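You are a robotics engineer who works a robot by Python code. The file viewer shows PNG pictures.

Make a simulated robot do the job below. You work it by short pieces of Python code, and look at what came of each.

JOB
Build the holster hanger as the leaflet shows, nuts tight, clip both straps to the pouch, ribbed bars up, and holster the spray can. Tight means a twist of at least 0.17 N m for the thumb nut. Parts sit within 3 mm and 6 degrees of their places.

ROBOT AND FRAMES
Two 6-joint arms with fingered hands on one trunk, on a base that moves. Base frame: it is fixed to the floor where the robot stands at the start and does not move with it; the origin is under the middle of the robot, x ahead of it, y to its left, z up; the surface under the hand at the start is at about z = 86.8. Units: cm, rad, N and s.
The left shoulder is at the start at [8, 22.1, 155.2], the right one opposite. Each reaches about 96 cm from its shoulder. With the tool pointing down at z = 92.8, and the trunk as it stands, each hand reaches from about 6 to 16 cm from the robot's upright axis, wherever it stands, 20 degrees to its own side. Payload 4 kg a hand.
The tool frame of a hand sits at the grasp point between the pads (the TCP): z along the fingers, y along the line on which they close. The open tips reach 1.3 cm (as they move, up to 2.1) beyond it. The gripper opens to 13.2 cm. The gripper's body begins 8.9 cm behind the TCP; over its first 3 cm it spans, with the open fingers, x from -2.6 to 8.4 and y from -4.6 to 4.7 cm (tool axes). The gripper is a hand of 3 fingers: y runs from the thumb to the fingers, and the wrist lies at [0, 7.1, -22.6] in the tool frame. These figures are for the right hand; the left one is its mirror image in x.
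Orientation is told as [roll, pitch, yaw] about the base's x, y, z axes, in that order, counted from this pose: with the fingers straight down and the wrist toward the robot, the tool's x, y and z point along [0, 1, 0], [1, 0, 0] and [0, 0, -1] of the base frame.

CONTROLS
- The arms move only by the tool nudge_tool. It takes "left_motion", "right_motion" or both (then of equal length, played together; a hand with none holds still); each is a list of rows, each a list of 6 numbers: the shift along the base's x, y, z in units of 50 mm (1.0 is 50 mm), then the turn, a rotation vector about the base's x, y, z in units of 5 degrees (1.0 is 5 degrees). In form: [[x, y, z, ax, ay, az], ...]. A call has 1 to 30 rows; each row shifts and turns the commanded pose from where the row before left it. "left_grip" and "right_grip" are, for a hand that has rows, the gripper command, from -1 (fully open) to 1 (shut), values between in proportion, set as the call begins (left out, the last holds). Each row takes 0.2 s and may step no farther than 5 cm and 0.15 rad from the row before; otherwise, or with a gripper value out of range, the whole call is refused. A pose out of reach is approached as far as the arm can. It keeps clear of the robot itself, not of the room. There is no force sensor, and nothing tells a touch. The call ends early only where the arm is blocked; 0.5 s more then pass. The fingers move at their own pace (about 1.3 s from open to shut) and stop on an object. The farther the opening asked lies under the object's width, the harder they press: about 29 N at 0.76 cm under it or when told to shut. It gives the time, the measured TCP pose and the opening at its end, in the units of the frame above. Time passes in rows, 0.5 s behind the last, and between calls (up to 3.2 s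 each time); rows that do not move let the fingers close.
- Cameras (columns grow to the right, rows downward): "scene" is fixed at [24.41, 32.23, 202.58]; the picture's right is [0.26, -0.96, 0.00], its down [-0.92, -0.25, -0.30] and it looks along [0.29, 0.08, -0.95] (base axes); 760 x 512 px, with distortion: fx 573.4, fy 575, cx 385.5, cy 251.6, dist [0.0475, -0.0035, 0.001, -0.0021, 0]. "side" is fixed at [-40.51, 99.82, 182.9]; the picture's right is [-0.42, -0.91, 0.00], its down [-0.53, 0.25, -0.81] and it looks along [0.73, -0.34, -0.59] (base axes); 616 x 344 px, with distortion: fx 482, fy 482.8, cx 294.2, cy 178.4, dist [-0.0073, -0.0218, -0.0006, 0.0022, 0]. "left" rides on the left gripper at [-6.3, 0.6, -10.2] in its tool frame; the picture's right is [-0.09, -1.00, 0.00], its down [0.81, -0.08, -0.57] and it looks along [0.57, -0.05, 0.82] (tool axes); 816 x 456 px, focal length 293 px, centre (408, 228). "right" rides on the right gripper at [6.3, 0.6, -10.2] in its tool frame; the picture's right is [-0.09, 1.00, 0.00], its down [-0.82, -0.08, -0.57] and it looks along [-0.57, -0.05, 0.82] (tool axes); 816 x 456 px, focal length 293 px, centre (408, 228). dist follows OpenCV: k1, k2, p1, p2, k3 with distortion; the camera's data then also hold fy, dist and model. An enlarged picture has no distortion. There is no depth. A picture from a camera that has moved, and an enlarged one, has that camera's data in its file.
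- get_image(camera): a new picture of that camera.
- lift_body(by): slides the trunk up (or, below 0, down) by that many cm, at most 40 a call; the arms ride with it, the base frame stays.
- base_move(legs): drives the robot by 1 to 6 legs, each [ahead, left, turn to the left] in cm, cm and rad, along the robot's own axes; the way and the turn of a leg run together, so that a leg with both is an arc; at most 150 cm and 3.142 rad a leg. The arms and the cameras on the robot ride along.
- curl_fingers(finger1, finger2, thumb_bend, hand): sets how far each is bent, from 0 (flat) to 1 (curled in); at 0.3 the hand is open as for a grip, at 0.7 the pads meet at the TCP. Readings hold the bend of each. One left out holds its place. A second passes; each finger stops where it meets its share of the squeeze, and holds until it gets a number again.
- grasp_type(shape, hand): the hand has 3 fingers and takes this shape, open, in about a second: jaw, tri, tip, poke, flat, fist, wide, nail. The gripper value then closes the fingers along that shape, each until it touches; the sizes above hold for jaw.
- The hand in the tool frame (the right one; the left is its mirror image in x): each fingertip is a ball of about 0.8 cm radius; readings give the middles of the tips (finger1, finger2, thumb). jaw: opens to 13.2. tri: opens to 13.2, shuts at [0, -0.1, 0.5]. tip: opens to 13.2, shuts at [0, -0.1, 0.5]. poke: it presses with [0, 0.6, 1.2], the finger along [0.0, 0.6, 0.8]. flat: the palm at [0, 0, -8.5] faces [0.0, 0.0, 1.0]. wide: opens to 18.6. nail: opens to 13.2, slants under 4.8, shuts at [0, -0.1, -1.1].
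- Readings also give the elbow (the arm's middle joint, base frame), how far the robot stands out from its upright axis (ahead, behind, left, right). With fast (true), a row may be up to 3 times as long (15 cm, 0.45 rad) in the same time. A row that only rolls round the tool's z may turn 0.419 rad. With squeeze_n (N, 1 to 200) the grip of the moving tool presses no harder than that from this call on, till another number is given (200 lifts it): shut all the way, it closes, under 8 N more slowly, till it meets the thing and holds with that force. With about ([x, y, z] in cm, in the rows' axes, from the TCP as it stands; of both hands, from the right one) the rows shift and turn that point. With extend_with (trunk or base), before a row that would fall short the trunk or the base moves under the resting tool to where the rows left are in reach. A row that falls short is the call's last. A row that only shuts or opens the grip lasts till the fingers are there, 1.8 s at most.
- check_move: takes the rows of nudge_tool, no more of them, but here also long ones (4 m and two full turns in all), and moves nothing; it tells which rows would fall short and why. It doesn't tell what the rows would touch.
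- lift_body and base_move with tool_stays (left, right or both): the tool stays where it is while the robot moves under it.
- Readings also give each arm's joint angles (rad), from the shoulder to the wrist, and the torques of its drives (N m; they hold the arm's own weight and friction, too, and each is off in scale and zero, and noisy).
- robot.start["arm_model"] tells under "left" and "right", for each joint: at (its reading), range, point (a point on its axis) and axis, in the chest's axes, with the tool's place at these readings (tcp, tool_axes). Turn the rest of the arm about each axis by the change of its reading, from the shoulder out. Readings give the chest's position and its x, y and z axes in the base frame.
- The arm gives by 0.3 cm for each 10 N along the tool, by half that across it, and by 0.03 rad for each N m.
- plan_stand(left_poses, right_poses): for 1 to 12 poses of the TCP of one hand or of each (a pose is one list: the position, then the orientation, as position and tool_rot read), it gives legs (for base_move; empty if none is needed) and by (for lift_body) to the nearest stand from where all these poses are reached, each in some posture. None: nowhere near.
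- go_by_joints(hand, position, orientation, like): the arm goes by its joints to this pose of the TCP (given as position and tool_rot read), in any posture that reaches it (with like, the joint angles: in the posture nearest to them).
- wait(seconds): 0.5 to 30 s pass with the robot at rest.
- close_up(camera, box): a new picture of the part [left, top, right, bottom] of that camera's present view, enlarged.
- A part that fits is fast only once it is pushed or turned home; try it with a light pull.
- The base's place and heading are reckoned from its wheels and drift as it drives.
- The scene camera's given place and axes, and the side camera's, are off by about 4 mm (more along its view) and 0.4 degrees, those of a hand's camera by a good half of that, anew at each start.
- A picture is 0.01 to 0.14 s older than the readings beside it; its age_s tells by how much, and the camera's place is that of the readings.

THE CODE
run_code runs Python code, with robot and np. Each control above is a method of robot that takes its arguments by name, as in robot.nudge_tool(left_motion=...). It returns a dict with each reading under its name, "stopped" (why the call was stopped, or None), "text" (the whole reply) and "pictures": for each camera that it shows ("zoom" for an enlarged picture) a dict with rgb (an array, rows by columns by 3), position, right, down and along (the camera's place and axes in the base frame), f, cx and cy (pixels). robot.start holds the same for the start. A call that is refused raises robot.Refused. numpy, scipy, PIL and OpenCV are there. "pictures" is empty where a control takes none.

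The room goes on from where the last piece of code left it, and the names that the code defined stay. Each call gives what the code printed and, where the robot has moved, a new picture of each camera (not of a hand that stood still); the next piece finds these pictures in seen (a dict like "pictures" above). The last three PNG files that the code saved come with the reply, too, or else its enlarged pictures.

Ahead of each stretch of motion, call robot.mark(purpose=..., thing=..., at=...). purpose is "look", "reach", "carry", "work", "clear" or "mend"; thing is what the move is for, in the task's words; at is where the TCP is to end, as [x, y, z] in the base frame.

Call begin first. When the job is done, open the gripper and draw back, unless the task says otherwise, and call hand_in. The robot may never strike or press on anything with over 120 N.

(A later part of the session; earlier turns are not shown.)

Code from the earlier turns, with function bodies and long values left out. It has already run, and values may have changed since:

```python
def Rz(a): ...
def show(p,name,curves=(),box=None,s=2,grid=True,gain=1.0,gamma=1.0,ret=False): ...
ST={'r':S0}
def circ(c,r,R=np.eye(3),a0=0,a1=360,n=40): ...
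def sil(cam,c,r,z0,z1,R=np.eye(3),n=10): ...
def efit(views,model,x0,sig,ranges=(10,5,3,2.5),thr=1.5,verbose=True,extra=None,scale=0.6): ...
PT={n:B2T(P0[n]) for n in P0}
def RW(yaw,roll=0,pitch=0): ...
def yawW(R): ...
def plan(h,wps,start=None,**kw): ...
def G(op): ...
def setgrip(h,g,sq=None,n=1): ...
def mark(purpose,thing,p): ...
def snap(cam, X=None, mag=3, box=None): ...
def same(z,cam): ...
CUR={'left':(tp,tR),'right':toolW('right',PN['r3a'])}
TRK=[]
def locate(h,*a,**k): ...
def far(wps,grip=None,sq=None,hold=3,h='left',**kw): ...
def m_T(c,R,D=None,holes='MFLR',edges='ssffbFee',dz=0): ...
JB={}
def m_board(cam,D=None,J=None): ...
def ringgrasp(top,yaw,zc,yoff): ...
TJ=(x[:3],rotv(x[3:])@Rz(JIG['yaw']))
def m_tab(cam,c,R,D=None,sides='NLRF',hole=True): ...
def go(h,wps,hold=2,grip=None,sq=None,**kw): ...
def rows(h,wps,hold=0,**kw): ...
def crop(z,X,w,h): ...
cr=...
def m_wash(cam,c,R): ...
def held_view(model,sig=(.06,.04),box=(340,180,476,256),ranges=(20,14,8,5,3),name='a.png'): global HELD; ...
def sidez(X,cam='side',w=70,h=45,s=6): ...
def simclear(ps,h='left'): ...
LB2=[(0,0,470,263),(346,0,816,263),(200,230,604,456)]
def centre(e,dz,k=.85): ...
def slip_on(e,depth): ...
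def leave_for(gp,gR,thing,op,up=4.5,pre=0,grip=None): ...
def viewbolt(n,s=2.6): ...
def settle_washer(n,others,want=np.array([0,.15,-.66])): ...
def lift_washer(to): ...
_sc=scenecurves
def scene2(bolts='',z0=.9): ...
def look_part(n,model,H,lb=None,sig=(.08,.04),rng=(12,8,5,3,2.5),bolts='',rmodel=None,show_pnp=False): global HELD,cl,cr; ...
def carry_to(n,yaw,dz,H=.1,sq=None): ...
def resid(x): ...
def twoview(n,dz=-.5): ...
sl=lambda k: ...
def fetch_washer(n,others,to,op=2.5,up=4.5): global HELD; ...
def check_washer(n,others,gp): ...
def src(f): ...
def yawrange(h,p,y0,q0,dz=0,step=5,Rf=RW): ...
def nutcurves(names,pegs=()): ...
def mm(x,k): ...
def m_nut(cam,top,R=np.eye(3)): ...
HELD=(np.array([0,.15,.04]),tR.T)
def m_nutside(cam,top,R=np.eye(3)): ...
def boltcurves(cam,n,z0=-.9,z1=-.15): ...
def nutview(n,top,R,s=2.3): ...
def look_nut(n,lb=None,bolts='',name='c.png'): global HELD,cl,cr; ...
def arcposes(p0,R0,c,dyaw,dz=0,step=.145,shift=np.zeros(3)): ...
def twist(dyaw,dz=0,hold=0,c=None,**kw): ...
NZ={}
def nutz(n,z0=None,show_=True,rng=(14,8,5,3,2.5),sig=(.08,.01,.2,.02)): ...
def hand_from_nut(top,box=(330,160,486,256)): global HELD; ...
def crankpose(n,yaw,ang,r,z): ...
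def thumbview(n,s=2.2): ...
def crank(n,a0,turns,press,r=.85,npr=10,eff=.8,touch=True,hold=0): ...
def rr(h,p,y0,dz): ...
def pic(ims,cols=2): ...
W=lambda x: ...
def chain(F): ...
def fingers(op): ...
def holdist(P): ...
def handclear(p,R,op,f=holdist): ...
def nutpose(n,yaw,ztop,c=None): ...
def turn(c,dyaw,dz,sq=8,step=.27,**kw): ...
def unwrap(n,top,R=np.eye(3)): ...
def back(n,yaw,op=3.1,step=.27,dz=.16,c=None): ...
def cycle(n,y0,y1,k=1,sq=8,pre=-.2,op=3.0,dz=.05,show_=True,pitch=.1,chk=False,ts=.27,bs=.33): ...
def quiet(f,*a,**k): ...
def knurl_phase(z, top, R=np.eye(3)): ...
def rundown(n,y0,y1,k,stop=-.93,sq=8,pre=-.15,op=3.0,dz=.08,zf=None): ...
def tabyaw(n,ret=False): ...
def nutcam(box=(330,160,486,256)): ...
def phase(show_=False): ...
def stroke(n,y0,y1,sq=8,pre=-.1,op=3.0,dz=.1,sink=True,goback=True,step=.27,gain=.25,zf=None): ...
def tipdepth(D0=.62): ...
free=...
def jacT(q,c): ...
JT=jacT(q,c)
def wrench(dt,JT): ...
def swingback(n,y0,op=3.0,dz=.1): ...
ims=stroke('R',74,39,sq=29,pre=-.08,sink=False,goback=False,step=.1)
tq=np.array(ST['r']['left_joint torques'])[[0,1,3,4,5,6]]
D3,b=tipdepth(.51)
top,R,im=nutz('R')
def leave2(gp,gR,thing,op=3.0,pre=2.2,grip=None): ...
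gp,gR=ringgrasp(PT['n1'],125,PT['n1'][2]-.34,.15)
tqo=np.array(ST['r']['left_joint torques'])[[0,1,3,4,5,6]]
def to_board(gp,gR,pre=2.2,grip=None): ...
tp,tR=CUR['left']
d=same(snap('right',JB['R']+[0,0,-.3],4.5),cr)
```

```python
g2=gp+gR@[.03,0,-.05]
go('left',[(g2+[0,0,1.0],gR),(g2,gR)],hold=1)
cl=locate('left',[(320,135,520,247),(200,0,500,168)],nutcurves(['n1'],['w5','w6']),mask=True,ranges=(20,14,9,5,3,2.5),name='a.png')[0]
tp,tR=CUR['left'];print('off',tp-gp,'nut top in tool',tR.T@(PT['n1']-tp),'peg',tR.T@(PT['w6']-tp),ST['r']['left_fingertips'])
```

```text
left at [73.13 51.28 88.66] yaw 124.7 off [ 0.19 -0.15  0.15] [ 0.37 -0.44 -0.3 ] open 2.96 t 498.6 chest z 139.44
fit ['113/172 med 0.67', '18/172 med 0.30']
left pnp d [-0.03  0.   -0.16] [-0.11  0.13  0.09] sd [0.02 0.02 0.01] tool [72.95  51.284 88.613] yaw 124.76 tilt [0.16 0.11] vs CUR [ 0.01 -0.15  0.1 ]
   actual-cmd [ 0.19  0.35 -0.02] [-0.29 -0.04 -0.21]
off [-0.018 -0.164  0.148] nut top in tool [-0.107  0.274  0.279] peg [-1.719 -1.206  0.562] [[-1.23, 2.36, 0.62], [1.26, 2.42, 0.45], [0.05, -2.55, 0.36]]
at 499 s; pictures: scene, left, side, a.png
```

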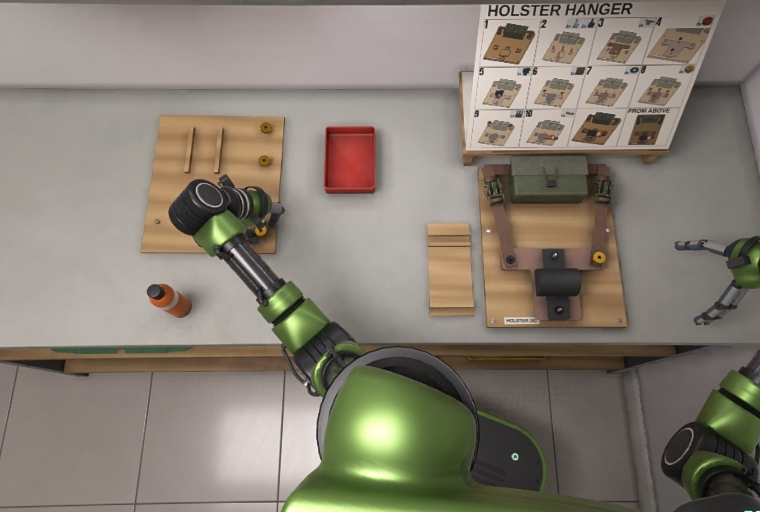

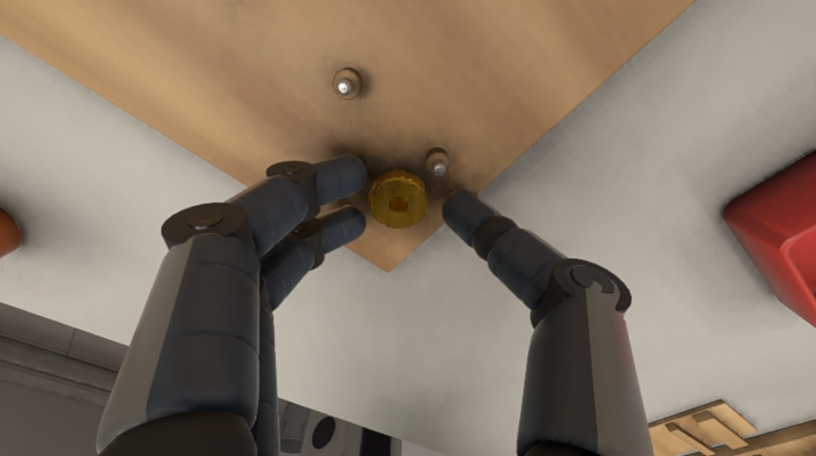

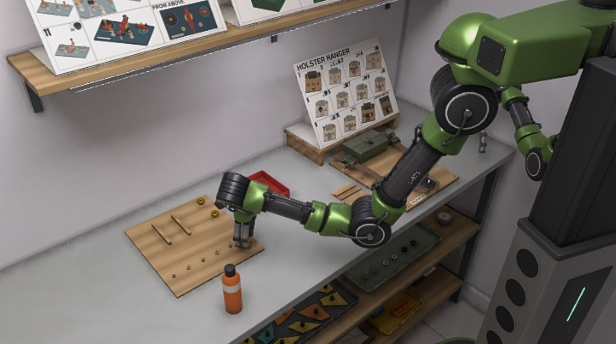

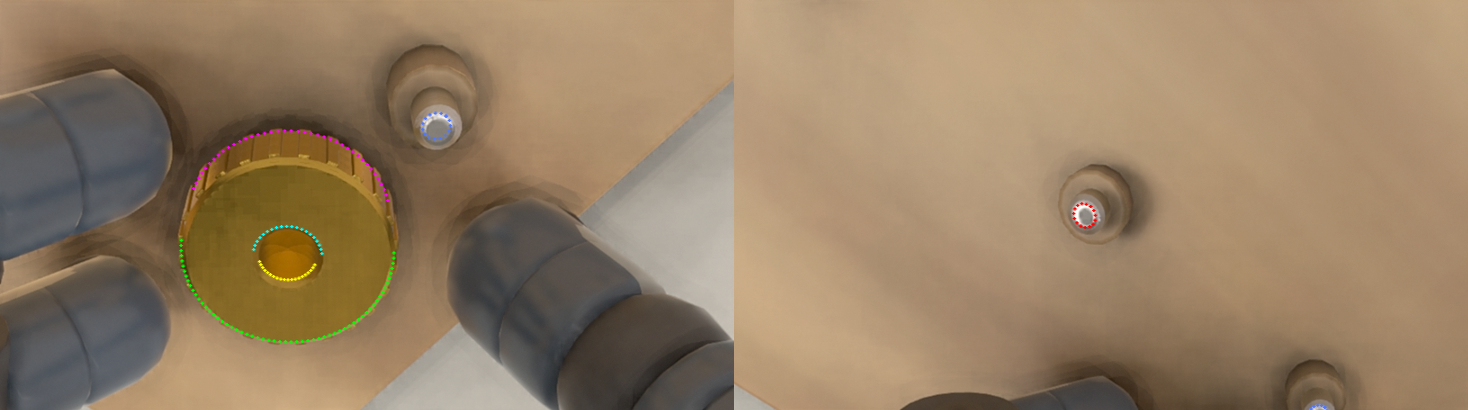

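```python
def take_nut(dz=0):
    global HELD
    tp,tR=CUR['left']
    if dz: rows('left',[(tp+[0,0,dz],tR)],quiet=True)
    tp,tR=CUR['left'];setgrip('left',1,10);HELD=(np.array([-.05,.2,.08]),tR.T)
def lift_nut(n):
    tp,tR=CUR['left'];mark('carry','thumb nut to bolt '+n,JB[n]+[0,0,1.1])
    rows('left',[(tp+[0,0,.5],tR),(tp+[0,0,1.3],tR),(tp+[0,0,2.4],tR)],hold=0)
    pic(held_view(m_nut,box=(330,165,486,252),sig=(.1,.04)));print(ST['r']['left_fingertips'])
take_nut(-.2);lift_nut('L')
```

```text
left open 1.41 [[-1.16, 1.72, 0.55], [1.22, 1.53, 0.45], [-0.04, -1.57, 0.46]] [0.64, 0.66, 0.66]
left at [72.88 51.31 90.73] yaw 124.7 off [-0.07  0.03 -0.08] [ 0.27 -0.27 -0.06] open 1.4 t 501.7 chest z 139.44
fit ['90/140 med 0.46']
part at [72.919 51.609 90.789] rot [-0.2 -1.7 -0. ] moved [0.114 0.147 0.081]
in tool [-0.228  0.256  0.   ] axis [-0.029  0.004  1.   ] open 1.4
[[-1.16, 1.72, 0.55], [1.22, 1.53, 0.45], [-0.04, -1.57, 0.46]]
at 502 s; pictures: scene, left, side, p21.png
```

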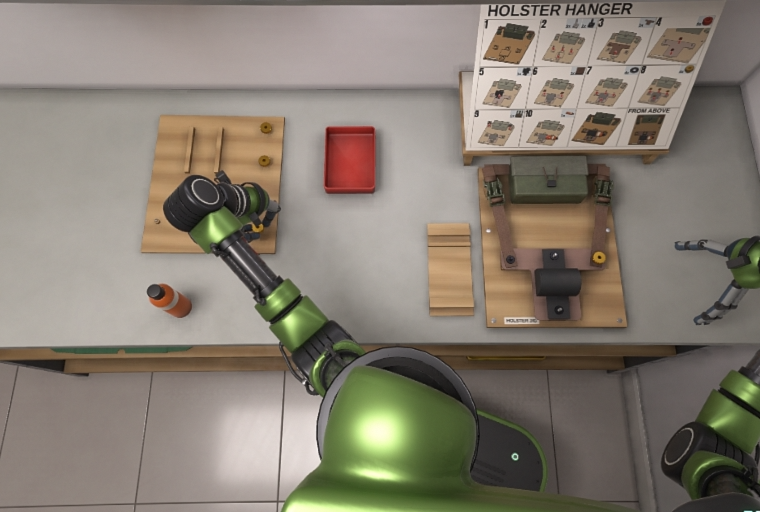

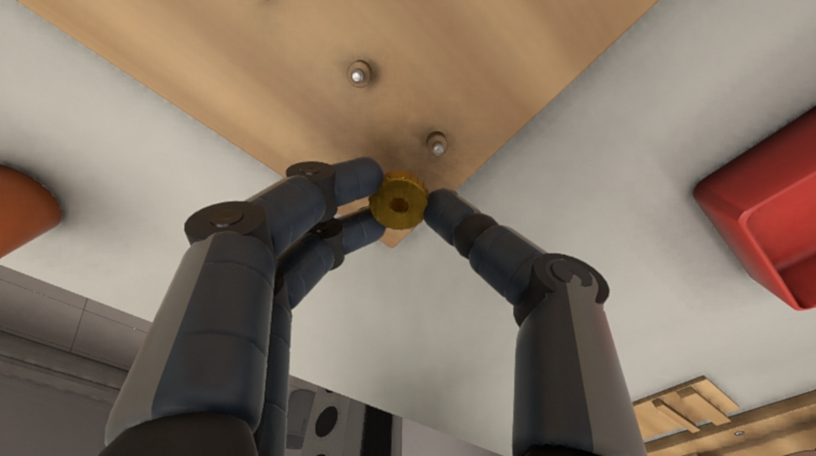

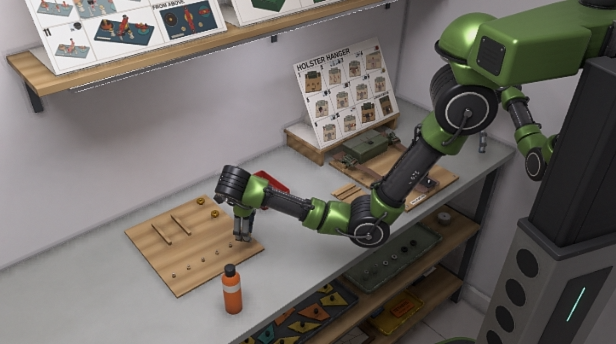

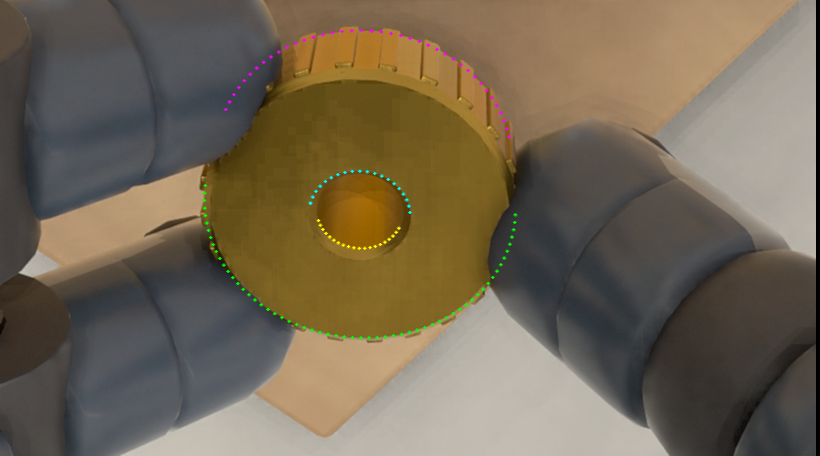

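```python
cr=locate('right',[(250,205,500,345)],scene2('',1.7),ranges=(8,5,3,2.5))[0]
def bolt_u(n):
    d=same(snap('right',JB[n]-[0,0,.4],6),cr)
    m=lambda x,k:(d,[circ(JB[n]+[x[0],0,x[1]],.197,n=16)]+sil(d,JB[n]+[x[0],0,x[1]],.29,-.8,-.15))
    x,s=efit([d],m,np.zeros(2),[.1,.05],ranges=(8,5,3,2.5),verbose=False);print(n,'seen at',x.round(3));return x,show(d,None,m(x,0)[1],s=3,box=crop(d,JB[n]-[0,0,.4],70,60),gamma=.6,grid=False)
BU={n:bolt_u(n) for n in 'LMF'};top,R,im=nutz('R');pic([BU[n][1] for n in 'LMF'],3)
tp,tR=CUR['left'];R=RW(127);p=JB['L']+[0,0,.5+1.5]-R@HELD[0]
wps=[(tp+[-.5,-4,2.5],Rz(.03)@tR),(np.array([69.5,27,94.5]),RW(127)),(p+[0,6,2.5],RW(127)),(p+[0,0,1.3],R),(p,R)]
ps,_=plan('left',wps);m_=simclear(ps);assert m_[0]>.03 and m_[1]>2
far(wps,hold=2)
e,R=look_nut('L',lb=LB2,bolts='M',name='c.png')
```

```text
fit ['240/404 med 0.57']
right pnp d [0.06 0.04 0.01] [-0.03 -0.07  0.17] sd [0.02 0.01 0.01] tool [ 60.42  -34.443  92.655] yaw -172.44 tilt [-3.45 23.68] vs CUR [ 0.07  0.27 -0.04]
L seen at [ 0.025 -0.013]
M seen at [ 0.054 -0.   ]
F seen at [0.019 0.012]
fit ['145/204 med 0.64']
nut R top [ 66.075 -17.963  90.749] bottom-tip -0.859 tilt [1.4 0.1]
min margin 0.08, can clearance 12.0, elbow z 101.8
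left at [66.04 -0.79 92.06] yaw 126.9 off [-0.05 -0.12 -0.14] [ 0.41 -0.2   0.  ] open 1.42 t 506.0 chest z 139.44
fit ['35/440 med 0.93', '49/440 med 0.60', '76/440 med 0.70']
left pnp d [-0.09  0.01 -0.15] [0.2  0.02 0.52] sd [0.01 0.02 0.02] tool [66.018 -0.869 92.011] yaw 127.33 tilt [0.22 0.33] vs CUR [-0.02 -0.08 -0.05]
   actual-cmd [ 0.12  0.16 -0.21] [ 0.23 -0.28  0.24]
fit ['88/140 med 0.25']
part at [66.089 -0.521 92.069] rot [-2.  -0.1  2.5] moved [0.045 0.006 0.055]
>>> bottom - tip [ 0.073 -0.277  0.422] in tool [-0.268  0.234 -0.055] axis [-0.002  0.035  0.999] open 1.42 tq [0.03, 9.84, -0.14, 8.39, 0.23, 0.48, -0.15]
at 506 s; pictures: scene, left, side, p22.png, b.png, c.png
```

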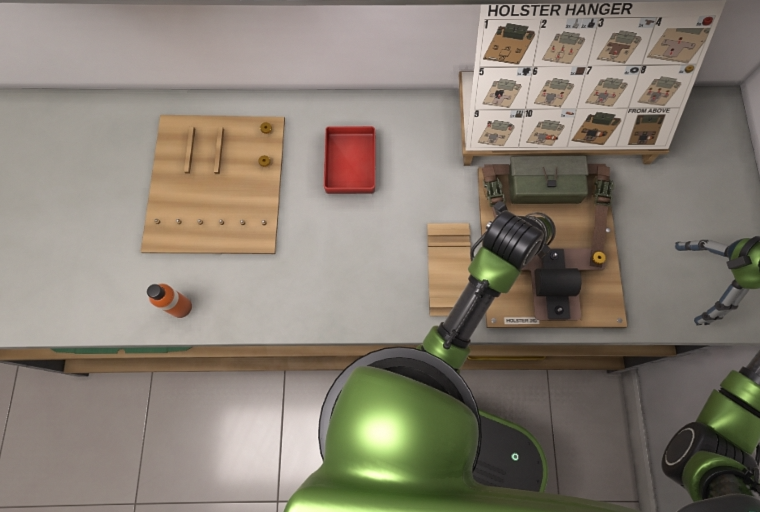

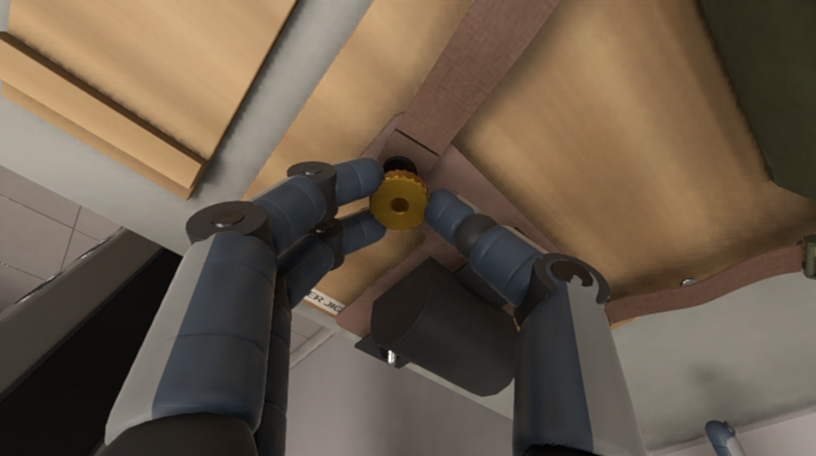

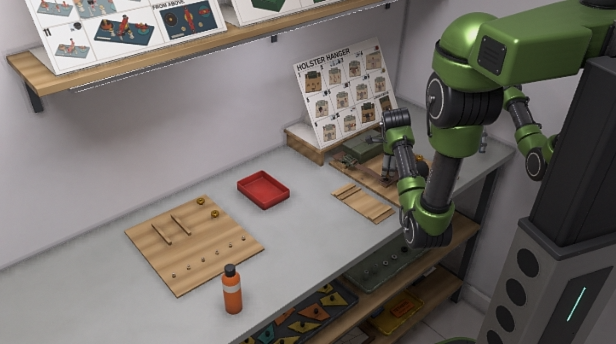

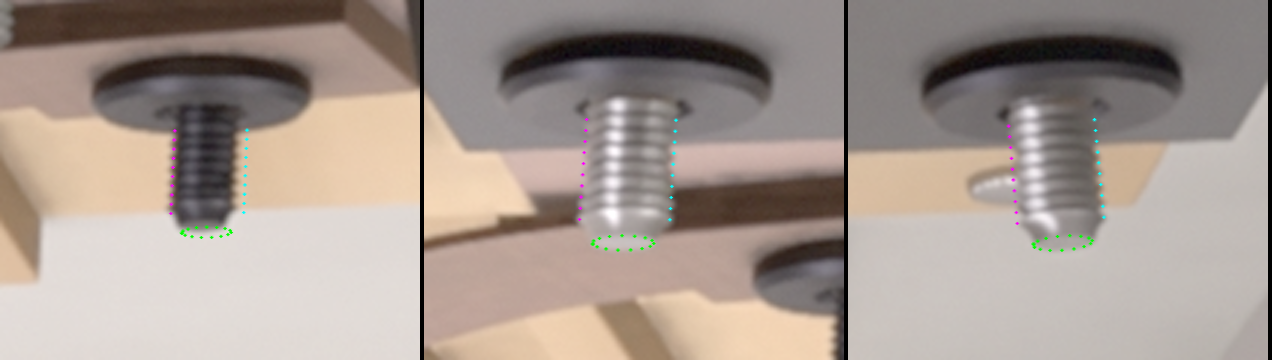

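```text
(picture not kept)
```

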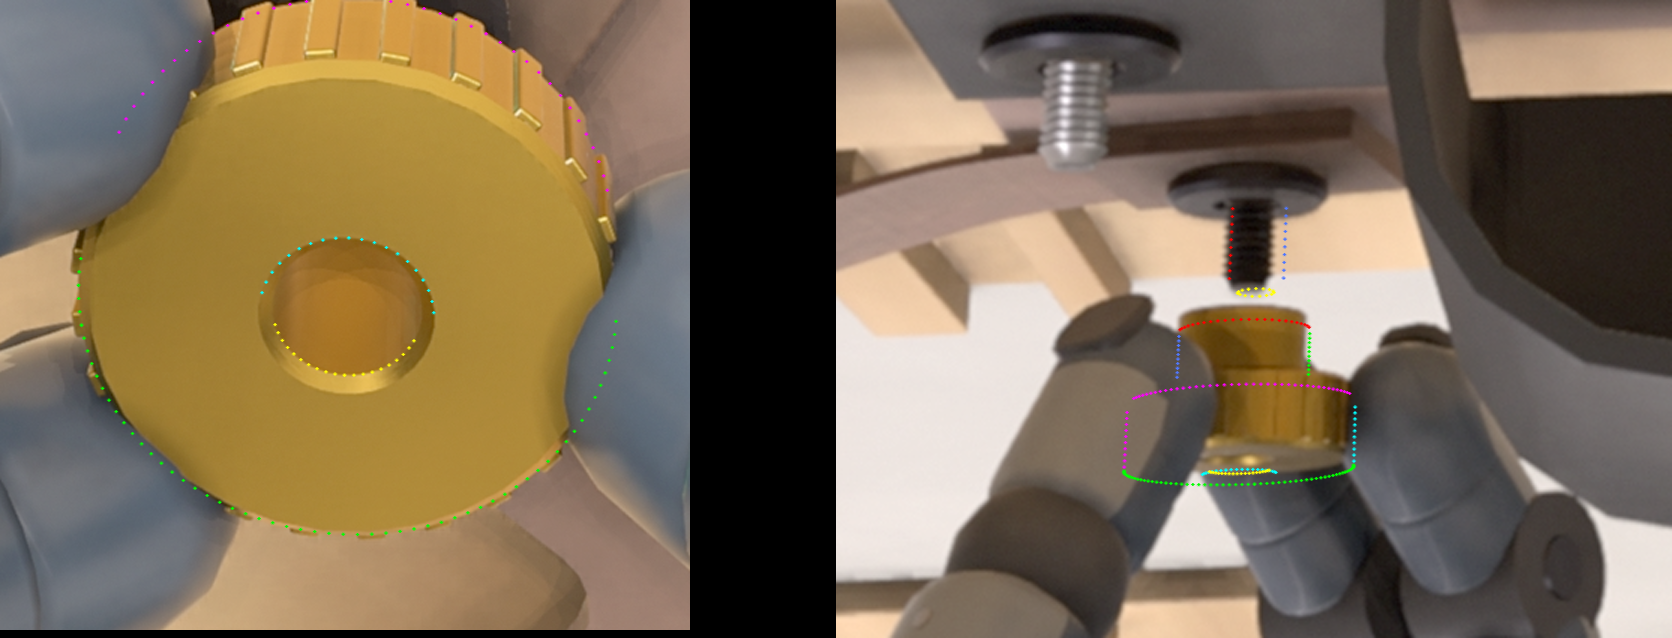

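```python
TRK.pop()
z=same(snap('left',box=[250,40,640,258]),cl);z2=same(snap('left',JB['L']+[.6,.3,-1],6),cl)
cv=scene2('M',1.7)(z)
pic([show(z,None,cv,s=1.2,gamma=.6,grid=False),show(z2,None,cv+[circ(JB['L']-[0,0,.97],.895)]+m_tab(z2,np.r_[JB['L'][:2],88.9],Rz(np.radians(10))),s=1.2,gamma=.5,grid=False)])
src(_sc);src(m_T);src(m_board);print(TJ if isinstance(TJ,(tuple,dict)) else '')
```

```text
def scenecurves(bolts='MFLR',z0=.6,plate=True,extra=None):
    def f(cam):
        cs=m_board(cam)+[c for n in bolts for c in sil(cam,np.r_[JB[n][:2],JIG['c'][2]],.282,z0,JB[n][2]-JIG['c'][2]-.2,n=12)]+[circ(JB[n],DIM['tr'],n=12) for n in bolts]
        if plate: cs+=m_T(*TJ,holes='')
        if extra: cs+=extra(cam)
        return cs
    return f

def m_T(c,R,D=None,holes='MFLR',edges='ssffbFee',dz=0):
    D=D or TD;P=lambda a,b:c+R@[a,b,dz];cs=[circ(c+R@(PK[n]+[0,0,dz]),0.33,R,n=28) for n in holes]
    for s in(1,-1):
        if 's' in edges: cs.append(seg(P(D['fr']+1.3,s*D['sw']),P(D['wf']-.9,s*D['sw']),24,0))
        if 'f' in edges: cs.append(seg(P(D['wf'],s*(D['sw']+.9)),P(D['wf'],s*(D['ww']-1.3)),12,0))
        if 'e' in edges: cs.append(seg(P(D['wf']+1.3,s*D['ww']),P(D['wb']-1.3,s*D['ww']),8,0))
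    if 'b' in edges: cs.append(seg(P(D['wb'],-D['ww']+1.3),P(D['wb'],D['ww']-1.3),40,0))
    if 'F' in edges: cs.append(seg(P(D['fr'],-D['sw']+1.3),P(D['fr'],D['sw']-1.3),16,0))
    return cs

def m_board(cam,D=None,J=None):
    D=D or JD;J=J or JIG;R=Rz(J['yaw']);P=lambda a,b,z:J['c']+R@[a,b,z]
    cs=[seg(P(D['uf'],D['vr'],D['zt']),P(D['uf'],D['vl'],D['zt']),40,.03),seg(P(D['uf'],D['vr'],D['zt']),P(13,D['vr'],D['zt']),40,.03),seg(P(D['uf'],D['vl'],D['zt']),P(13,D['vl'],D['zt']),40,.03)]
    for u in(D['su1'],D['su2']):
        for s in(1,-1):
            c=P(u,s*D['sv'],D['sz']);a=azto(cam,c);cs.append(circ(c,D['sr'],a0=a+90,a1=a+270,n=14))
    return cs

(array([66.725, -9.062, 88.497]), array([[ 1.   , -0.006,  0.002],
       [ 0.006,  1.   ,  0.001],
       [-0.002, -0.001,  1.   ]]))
at 506 s; pictures: p23.png
```

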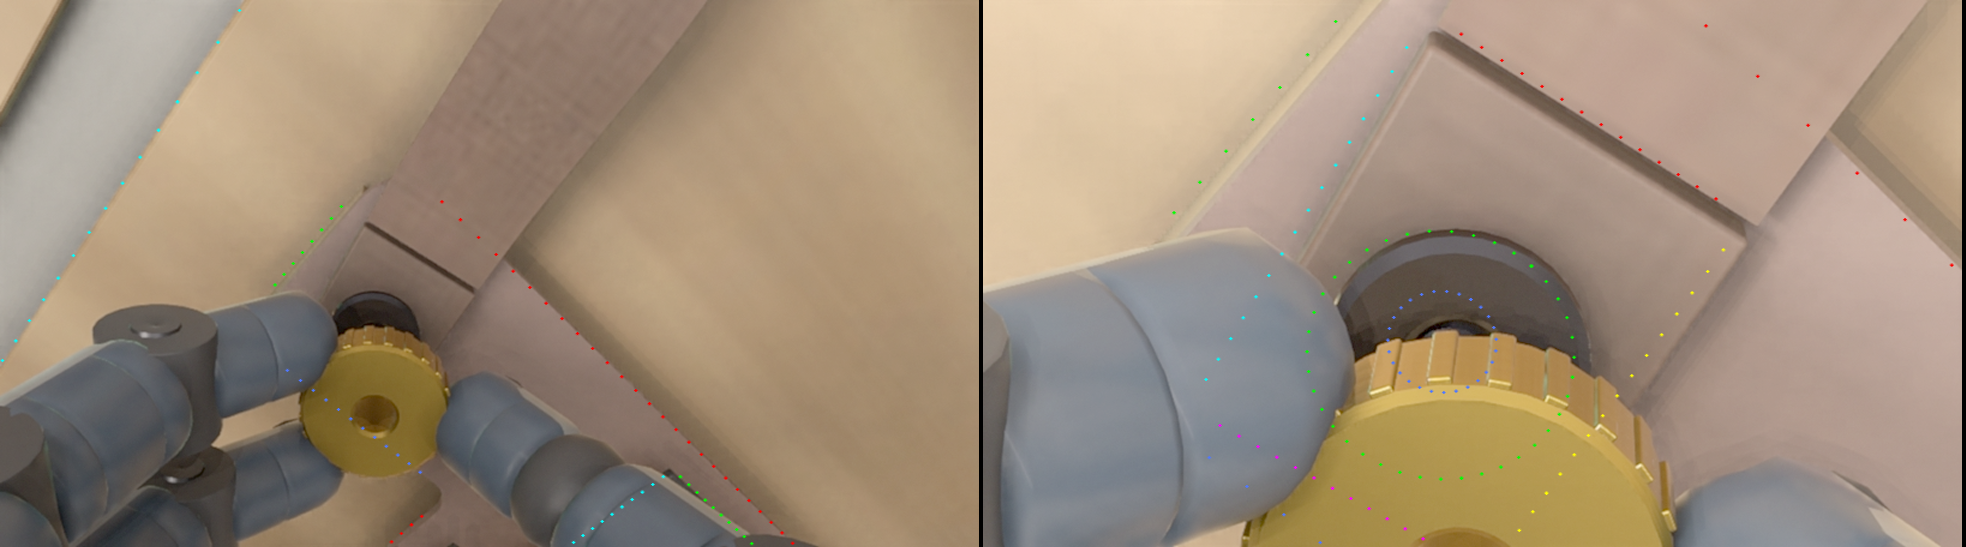

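```python
TJ=(TJ[0]+[0.02,-.13,0],TJ[1]);JB['L'][:2]+=[.04,-.10];JB['M'][0]+=.04
tp,tR=CUR['left'];p=tp+[-0.01,0.08,-0.6]
rows('left',[(tp+[0,.07,-.2],tR),(p,tR)],hold=1)
e,R=look_nut('L',lb=LB2,bolts='',name='d.png')
```

```text
left at [66.06 -0.52 91.71] yaw 126.9 off [0.05 0.27 0.3 ] [-0.11  0.03 -0.44] open 1.42 t 506.7 chest z 139.44
fit ['31/404 med 0.77', '44/404 med 0.54', '85/404 med 0.47']
left pnp d [-0.02 -0.   -0.14] [0.14 0.18 0.49] sd [0.01 0.02 0.02] tool [65.996 -0.671 91.624] yaw 127.34 tilt [-0.06  0.22] vs CUR [-0.01  0.12  0.21]
   actual-cmd [ 0.11  0.27 -0.  ] [0.12 0.01 0.25]
fit ['86/140 med 0.20']
part at [66.071 -0.321 91.686] rot [-2.2  0.1  2.6] moved [0.003 0.002 0.006]
>>> bottom - tip [0.009 0.019 0.039] in tool [-0.272  0.234 -0.061] axis [0.001 0.038 0.999] open 1.42 tq [-0.01, 8.76, -0.27, 7.81, 0.18, 0.65, -0.15]
at 507 s; pictures: scene, left, side, b.png, d.png
```

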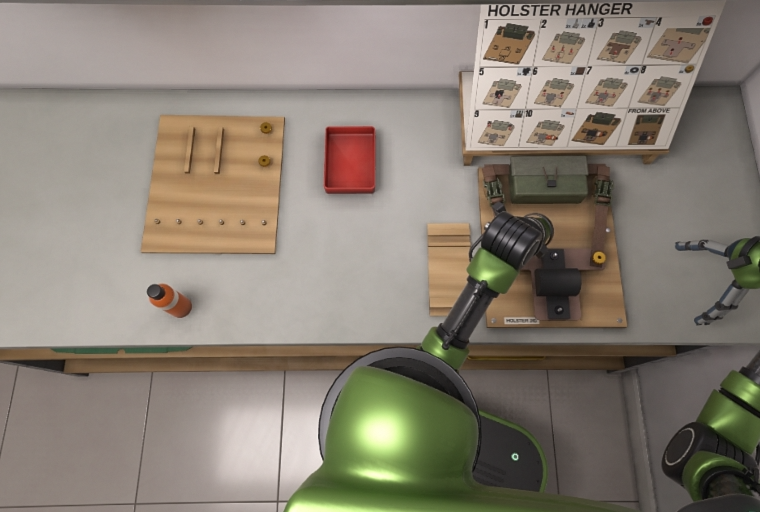

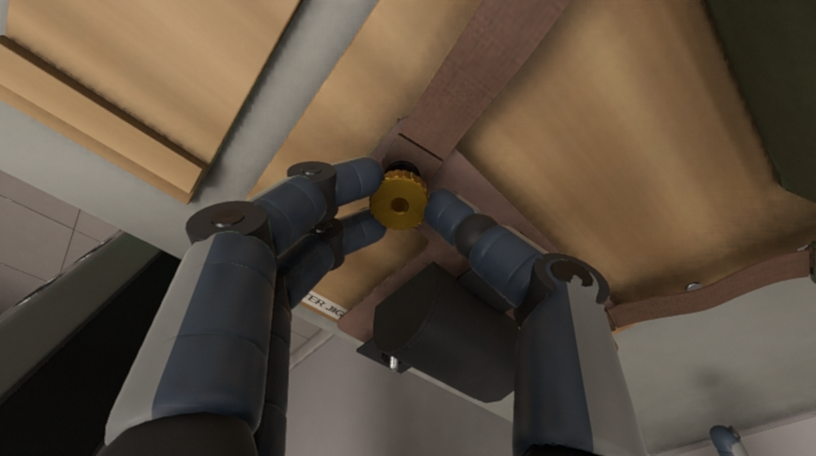

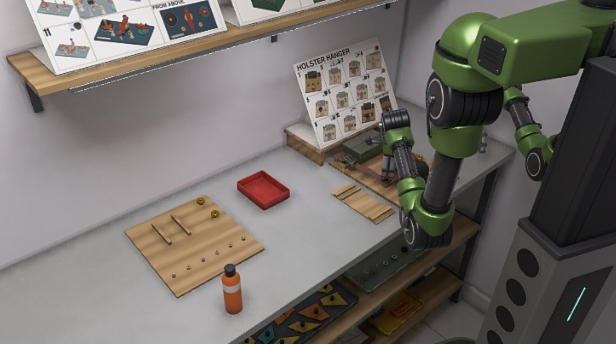

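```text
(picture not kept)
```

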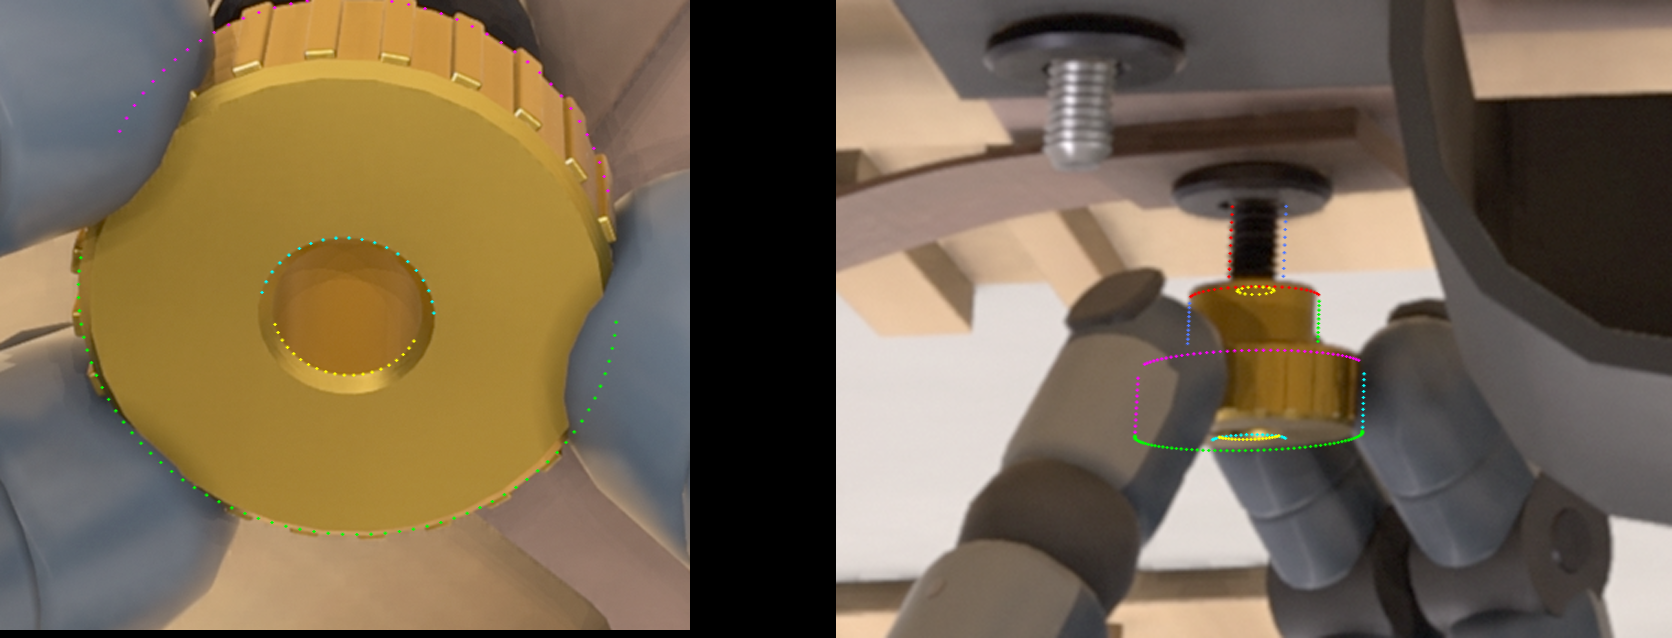

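```python
tp,tR=CUR['left'];p=tp+[0,0.0,-0.62]
rows('left',[(tp+[0,0,-.3],tR),(p,tR)],hold=1)
e,R=look_nut('L',lb=LB2,bolts='',name='c.png')
top,R,im=nutz('L',z0=JB['L'][2]+1.)
```

```text
left at [66.01 -0.44 91.13] yaw 126.9 off [0.02 0.23 0.13] [-0.09 -0.33 -0.46] open 1.42 t 507.5 chest z 139.45
fit ['30/404 med 0.51', '37/404 med 0.40', '75/404 med 0.35']
left pnp d [ 0.01 -0.02 -0.12] [0.13 0.14 0.43] sd [0.01 0.02 0.01] tool [65.99  -0.615 91.035] yaw 127.32 tilt [-0.02  0.14] vs CUR [-0.01  0.06  0.03]
   actual-cmd [0.11 0.33 0.03] [ 0.04 -0.04  0.23]
fit ['90/140 med 0.20']
part at [66.061 -0.278 91.118] rot [-1.3 -0.4  2.5] moved [-0.003 -0.014  0.022]
>>> bottom - tip [ 0.012  0.084 -0.529] in tool [-0.261  0.225 -0.083] axis [-0.007  0.023  1.   ] open 1.42 tq [-0.44, 8.2, -0.25, 7.28, 0.05, 0.39, -0.11]
fit ['115/204 med 0.56']
nut L top [66.109 -0.397 91.081] bottom-tip -0.566 tilt [-0.1  0.4]
at 507 s; pictures: scene, left, side, b.png, c.png
```

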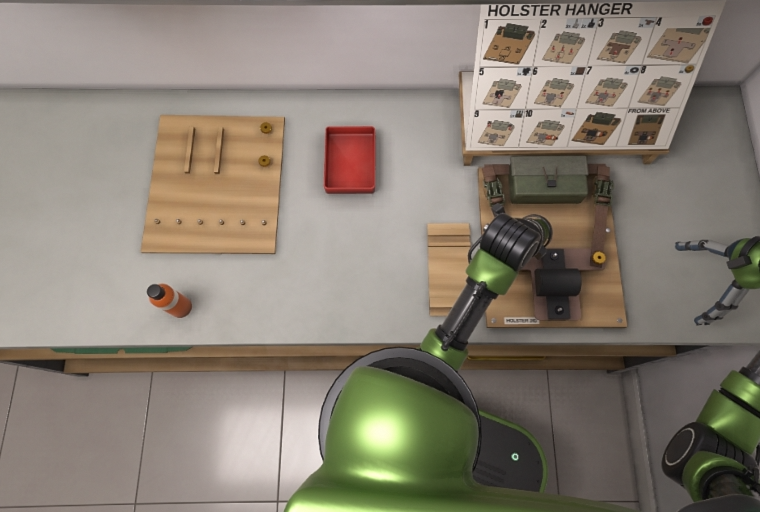

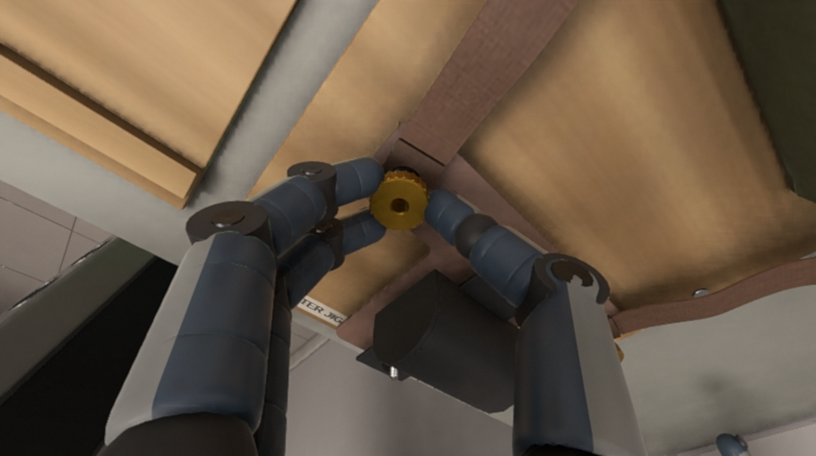

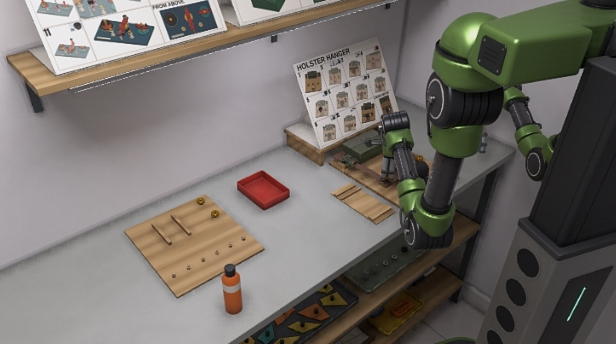

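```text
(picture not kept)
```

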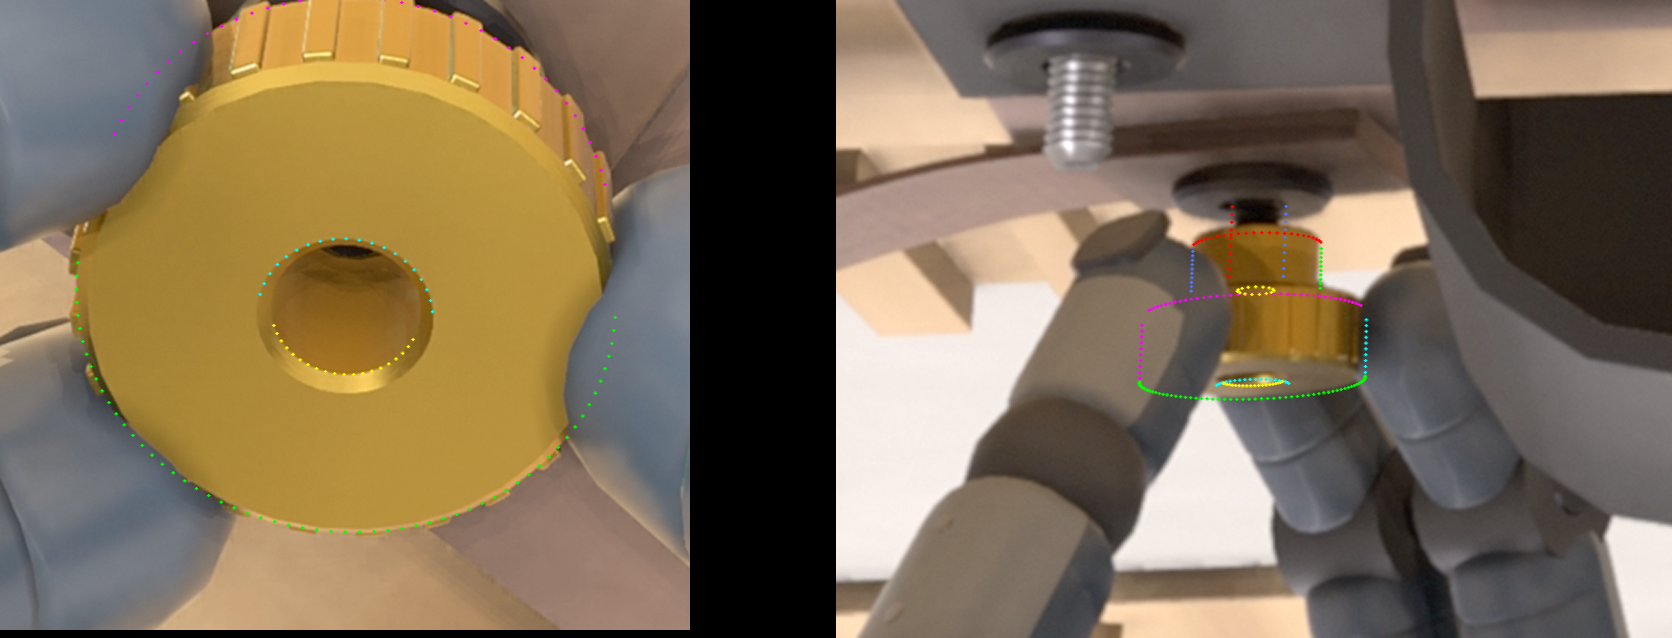

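```python
JB['L'][:2]=[66.10,-0.34]
mark('work','thumb nut on bolt L',CUR['left'][0])
top=np.r_[JB['L'][:2],NZ['L']];tp,tR=CUR['left'];CUR['left']=(top-tR@HELD[0],tR)
print([round(handclear(*nutpose('L',y,90.75+.1),op),2) for y in(60,63,66) for op in(1.8,3.0)])
twist(64-yawW(tR),-.08);print(ST['r']['left_joint torques'])
swingback('L',129,dz=.08)
top,R,im=nutz('L');a=hand_from_nut(top);pic([im,a])
def rundown(n,y0,y1,k,stop=-.84,sq=8,pre=-.15,op=3.0,dz=.08,gain=.3,zf=None,D=False):
    for i in range(k):
        z0=NZ[n];c=np.r_[JB[n][:2],NZ[n]];tp,tR=CUR['left']
        r=turn(c,y1-yawW(tR),pre,sq=sq,quiet=True);tq=np.array(r['left_joint torques'])[[0,1,3,4,5,6]];o=r['left_opening']
        assert not r['stopped'],r['stopped']
        TQ.setdefault((n,y1),[]).append(tq)
        NZ[n]-=.095*(y0-y1)/360
        r=swingback(n,y0,op,dz);assert not r['stopped'],r['stopped']
        top,R,im=quiet(zf or nutz,n);old=CUR['left'];a=quiet(hand_from_nut,top)
        CUR['left']=(old[0]*(1-gain)+CUR['left'][0]*gain,CUR['left'][1]);dep=top[2]-1.5-JB[n][2]
        TD_[n]=tipdepth(TD_.get(n,1.43+dep+.018)-.018)[0] if D else 1.43+dep
        print('open %.2f'%o,'tq',tq,'depth %.3f sank %.3f tip %.3f'%(dep,z0-top[2],TD_[n]),'u %.2f'%top[0],'in tool',HELD[0].round(2),'t',r['time_s'])
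        if dep<stop or np.linalg.norm(HELD[0]-[0,.15,.16])>.42: break
    pic([im,a]);return top,R
TQ={};TD_={}
top,R=rundown('L',129,64,3,pre=-.2)
```

```text
[np.float64(0.46), np.float64(0.01), np.float64(0.53), np.float64(0.11), np.float64(0.63), np.float64(0.23)]
left at [65.74 -0.34 91.1 ] yaw 63.5 off [-0.03  0.09  0.18] [-0.23 -0.19 -0.49] open 1.36 t 509.5 chest z 139.44
[-0.55, 11.16, -0.2, 6.68, 0.26, 0.13, -0.16]
fit ['152/204 med 0.43']
nut L top [66.071 -0.34  91.037] bottom-tip -0.611 tilt [1.6 0.3]
fit ['102/140 med 0.29']
part at [65.94  -0.382 91.312] rot [ 0.1 -0.5 -0. ] moved [ 0.024 -0.089  0.037]
nut in tool [0.059 0.083 0.168] tool [66.168 -0.368 91.205] vs CUR [-0.026  0.089 -0.036] vs cmd [ 0.118  0.357 -0.042]
open 1.56 tq [ 0.52 10.75  6.68  0.06 -0.14 -0.11] depth -0.633 sank 0.022 tip 0.797 u 66.06 in tool [-0.02  0.24  0.2 ] t 516.8
open 1.63 tq [ 0.45 11.42  6.62  0.03  0.11 -0.22] depth -0.647 sank 0.015 tip 0.783 u 66.07 in tool [0.09 0.17 0.13] t 521.6
open 1.49 tq [ 0.3  10.64  6.57  0.23 -0.17 -0.03] depth -0.664 sank 0.016 tip 0.766 u 66.07 in tool [-0.04  0.18  0.13] t 526.2
at 526 s; pictures: scene, left, side, p24.png, p25.png
```

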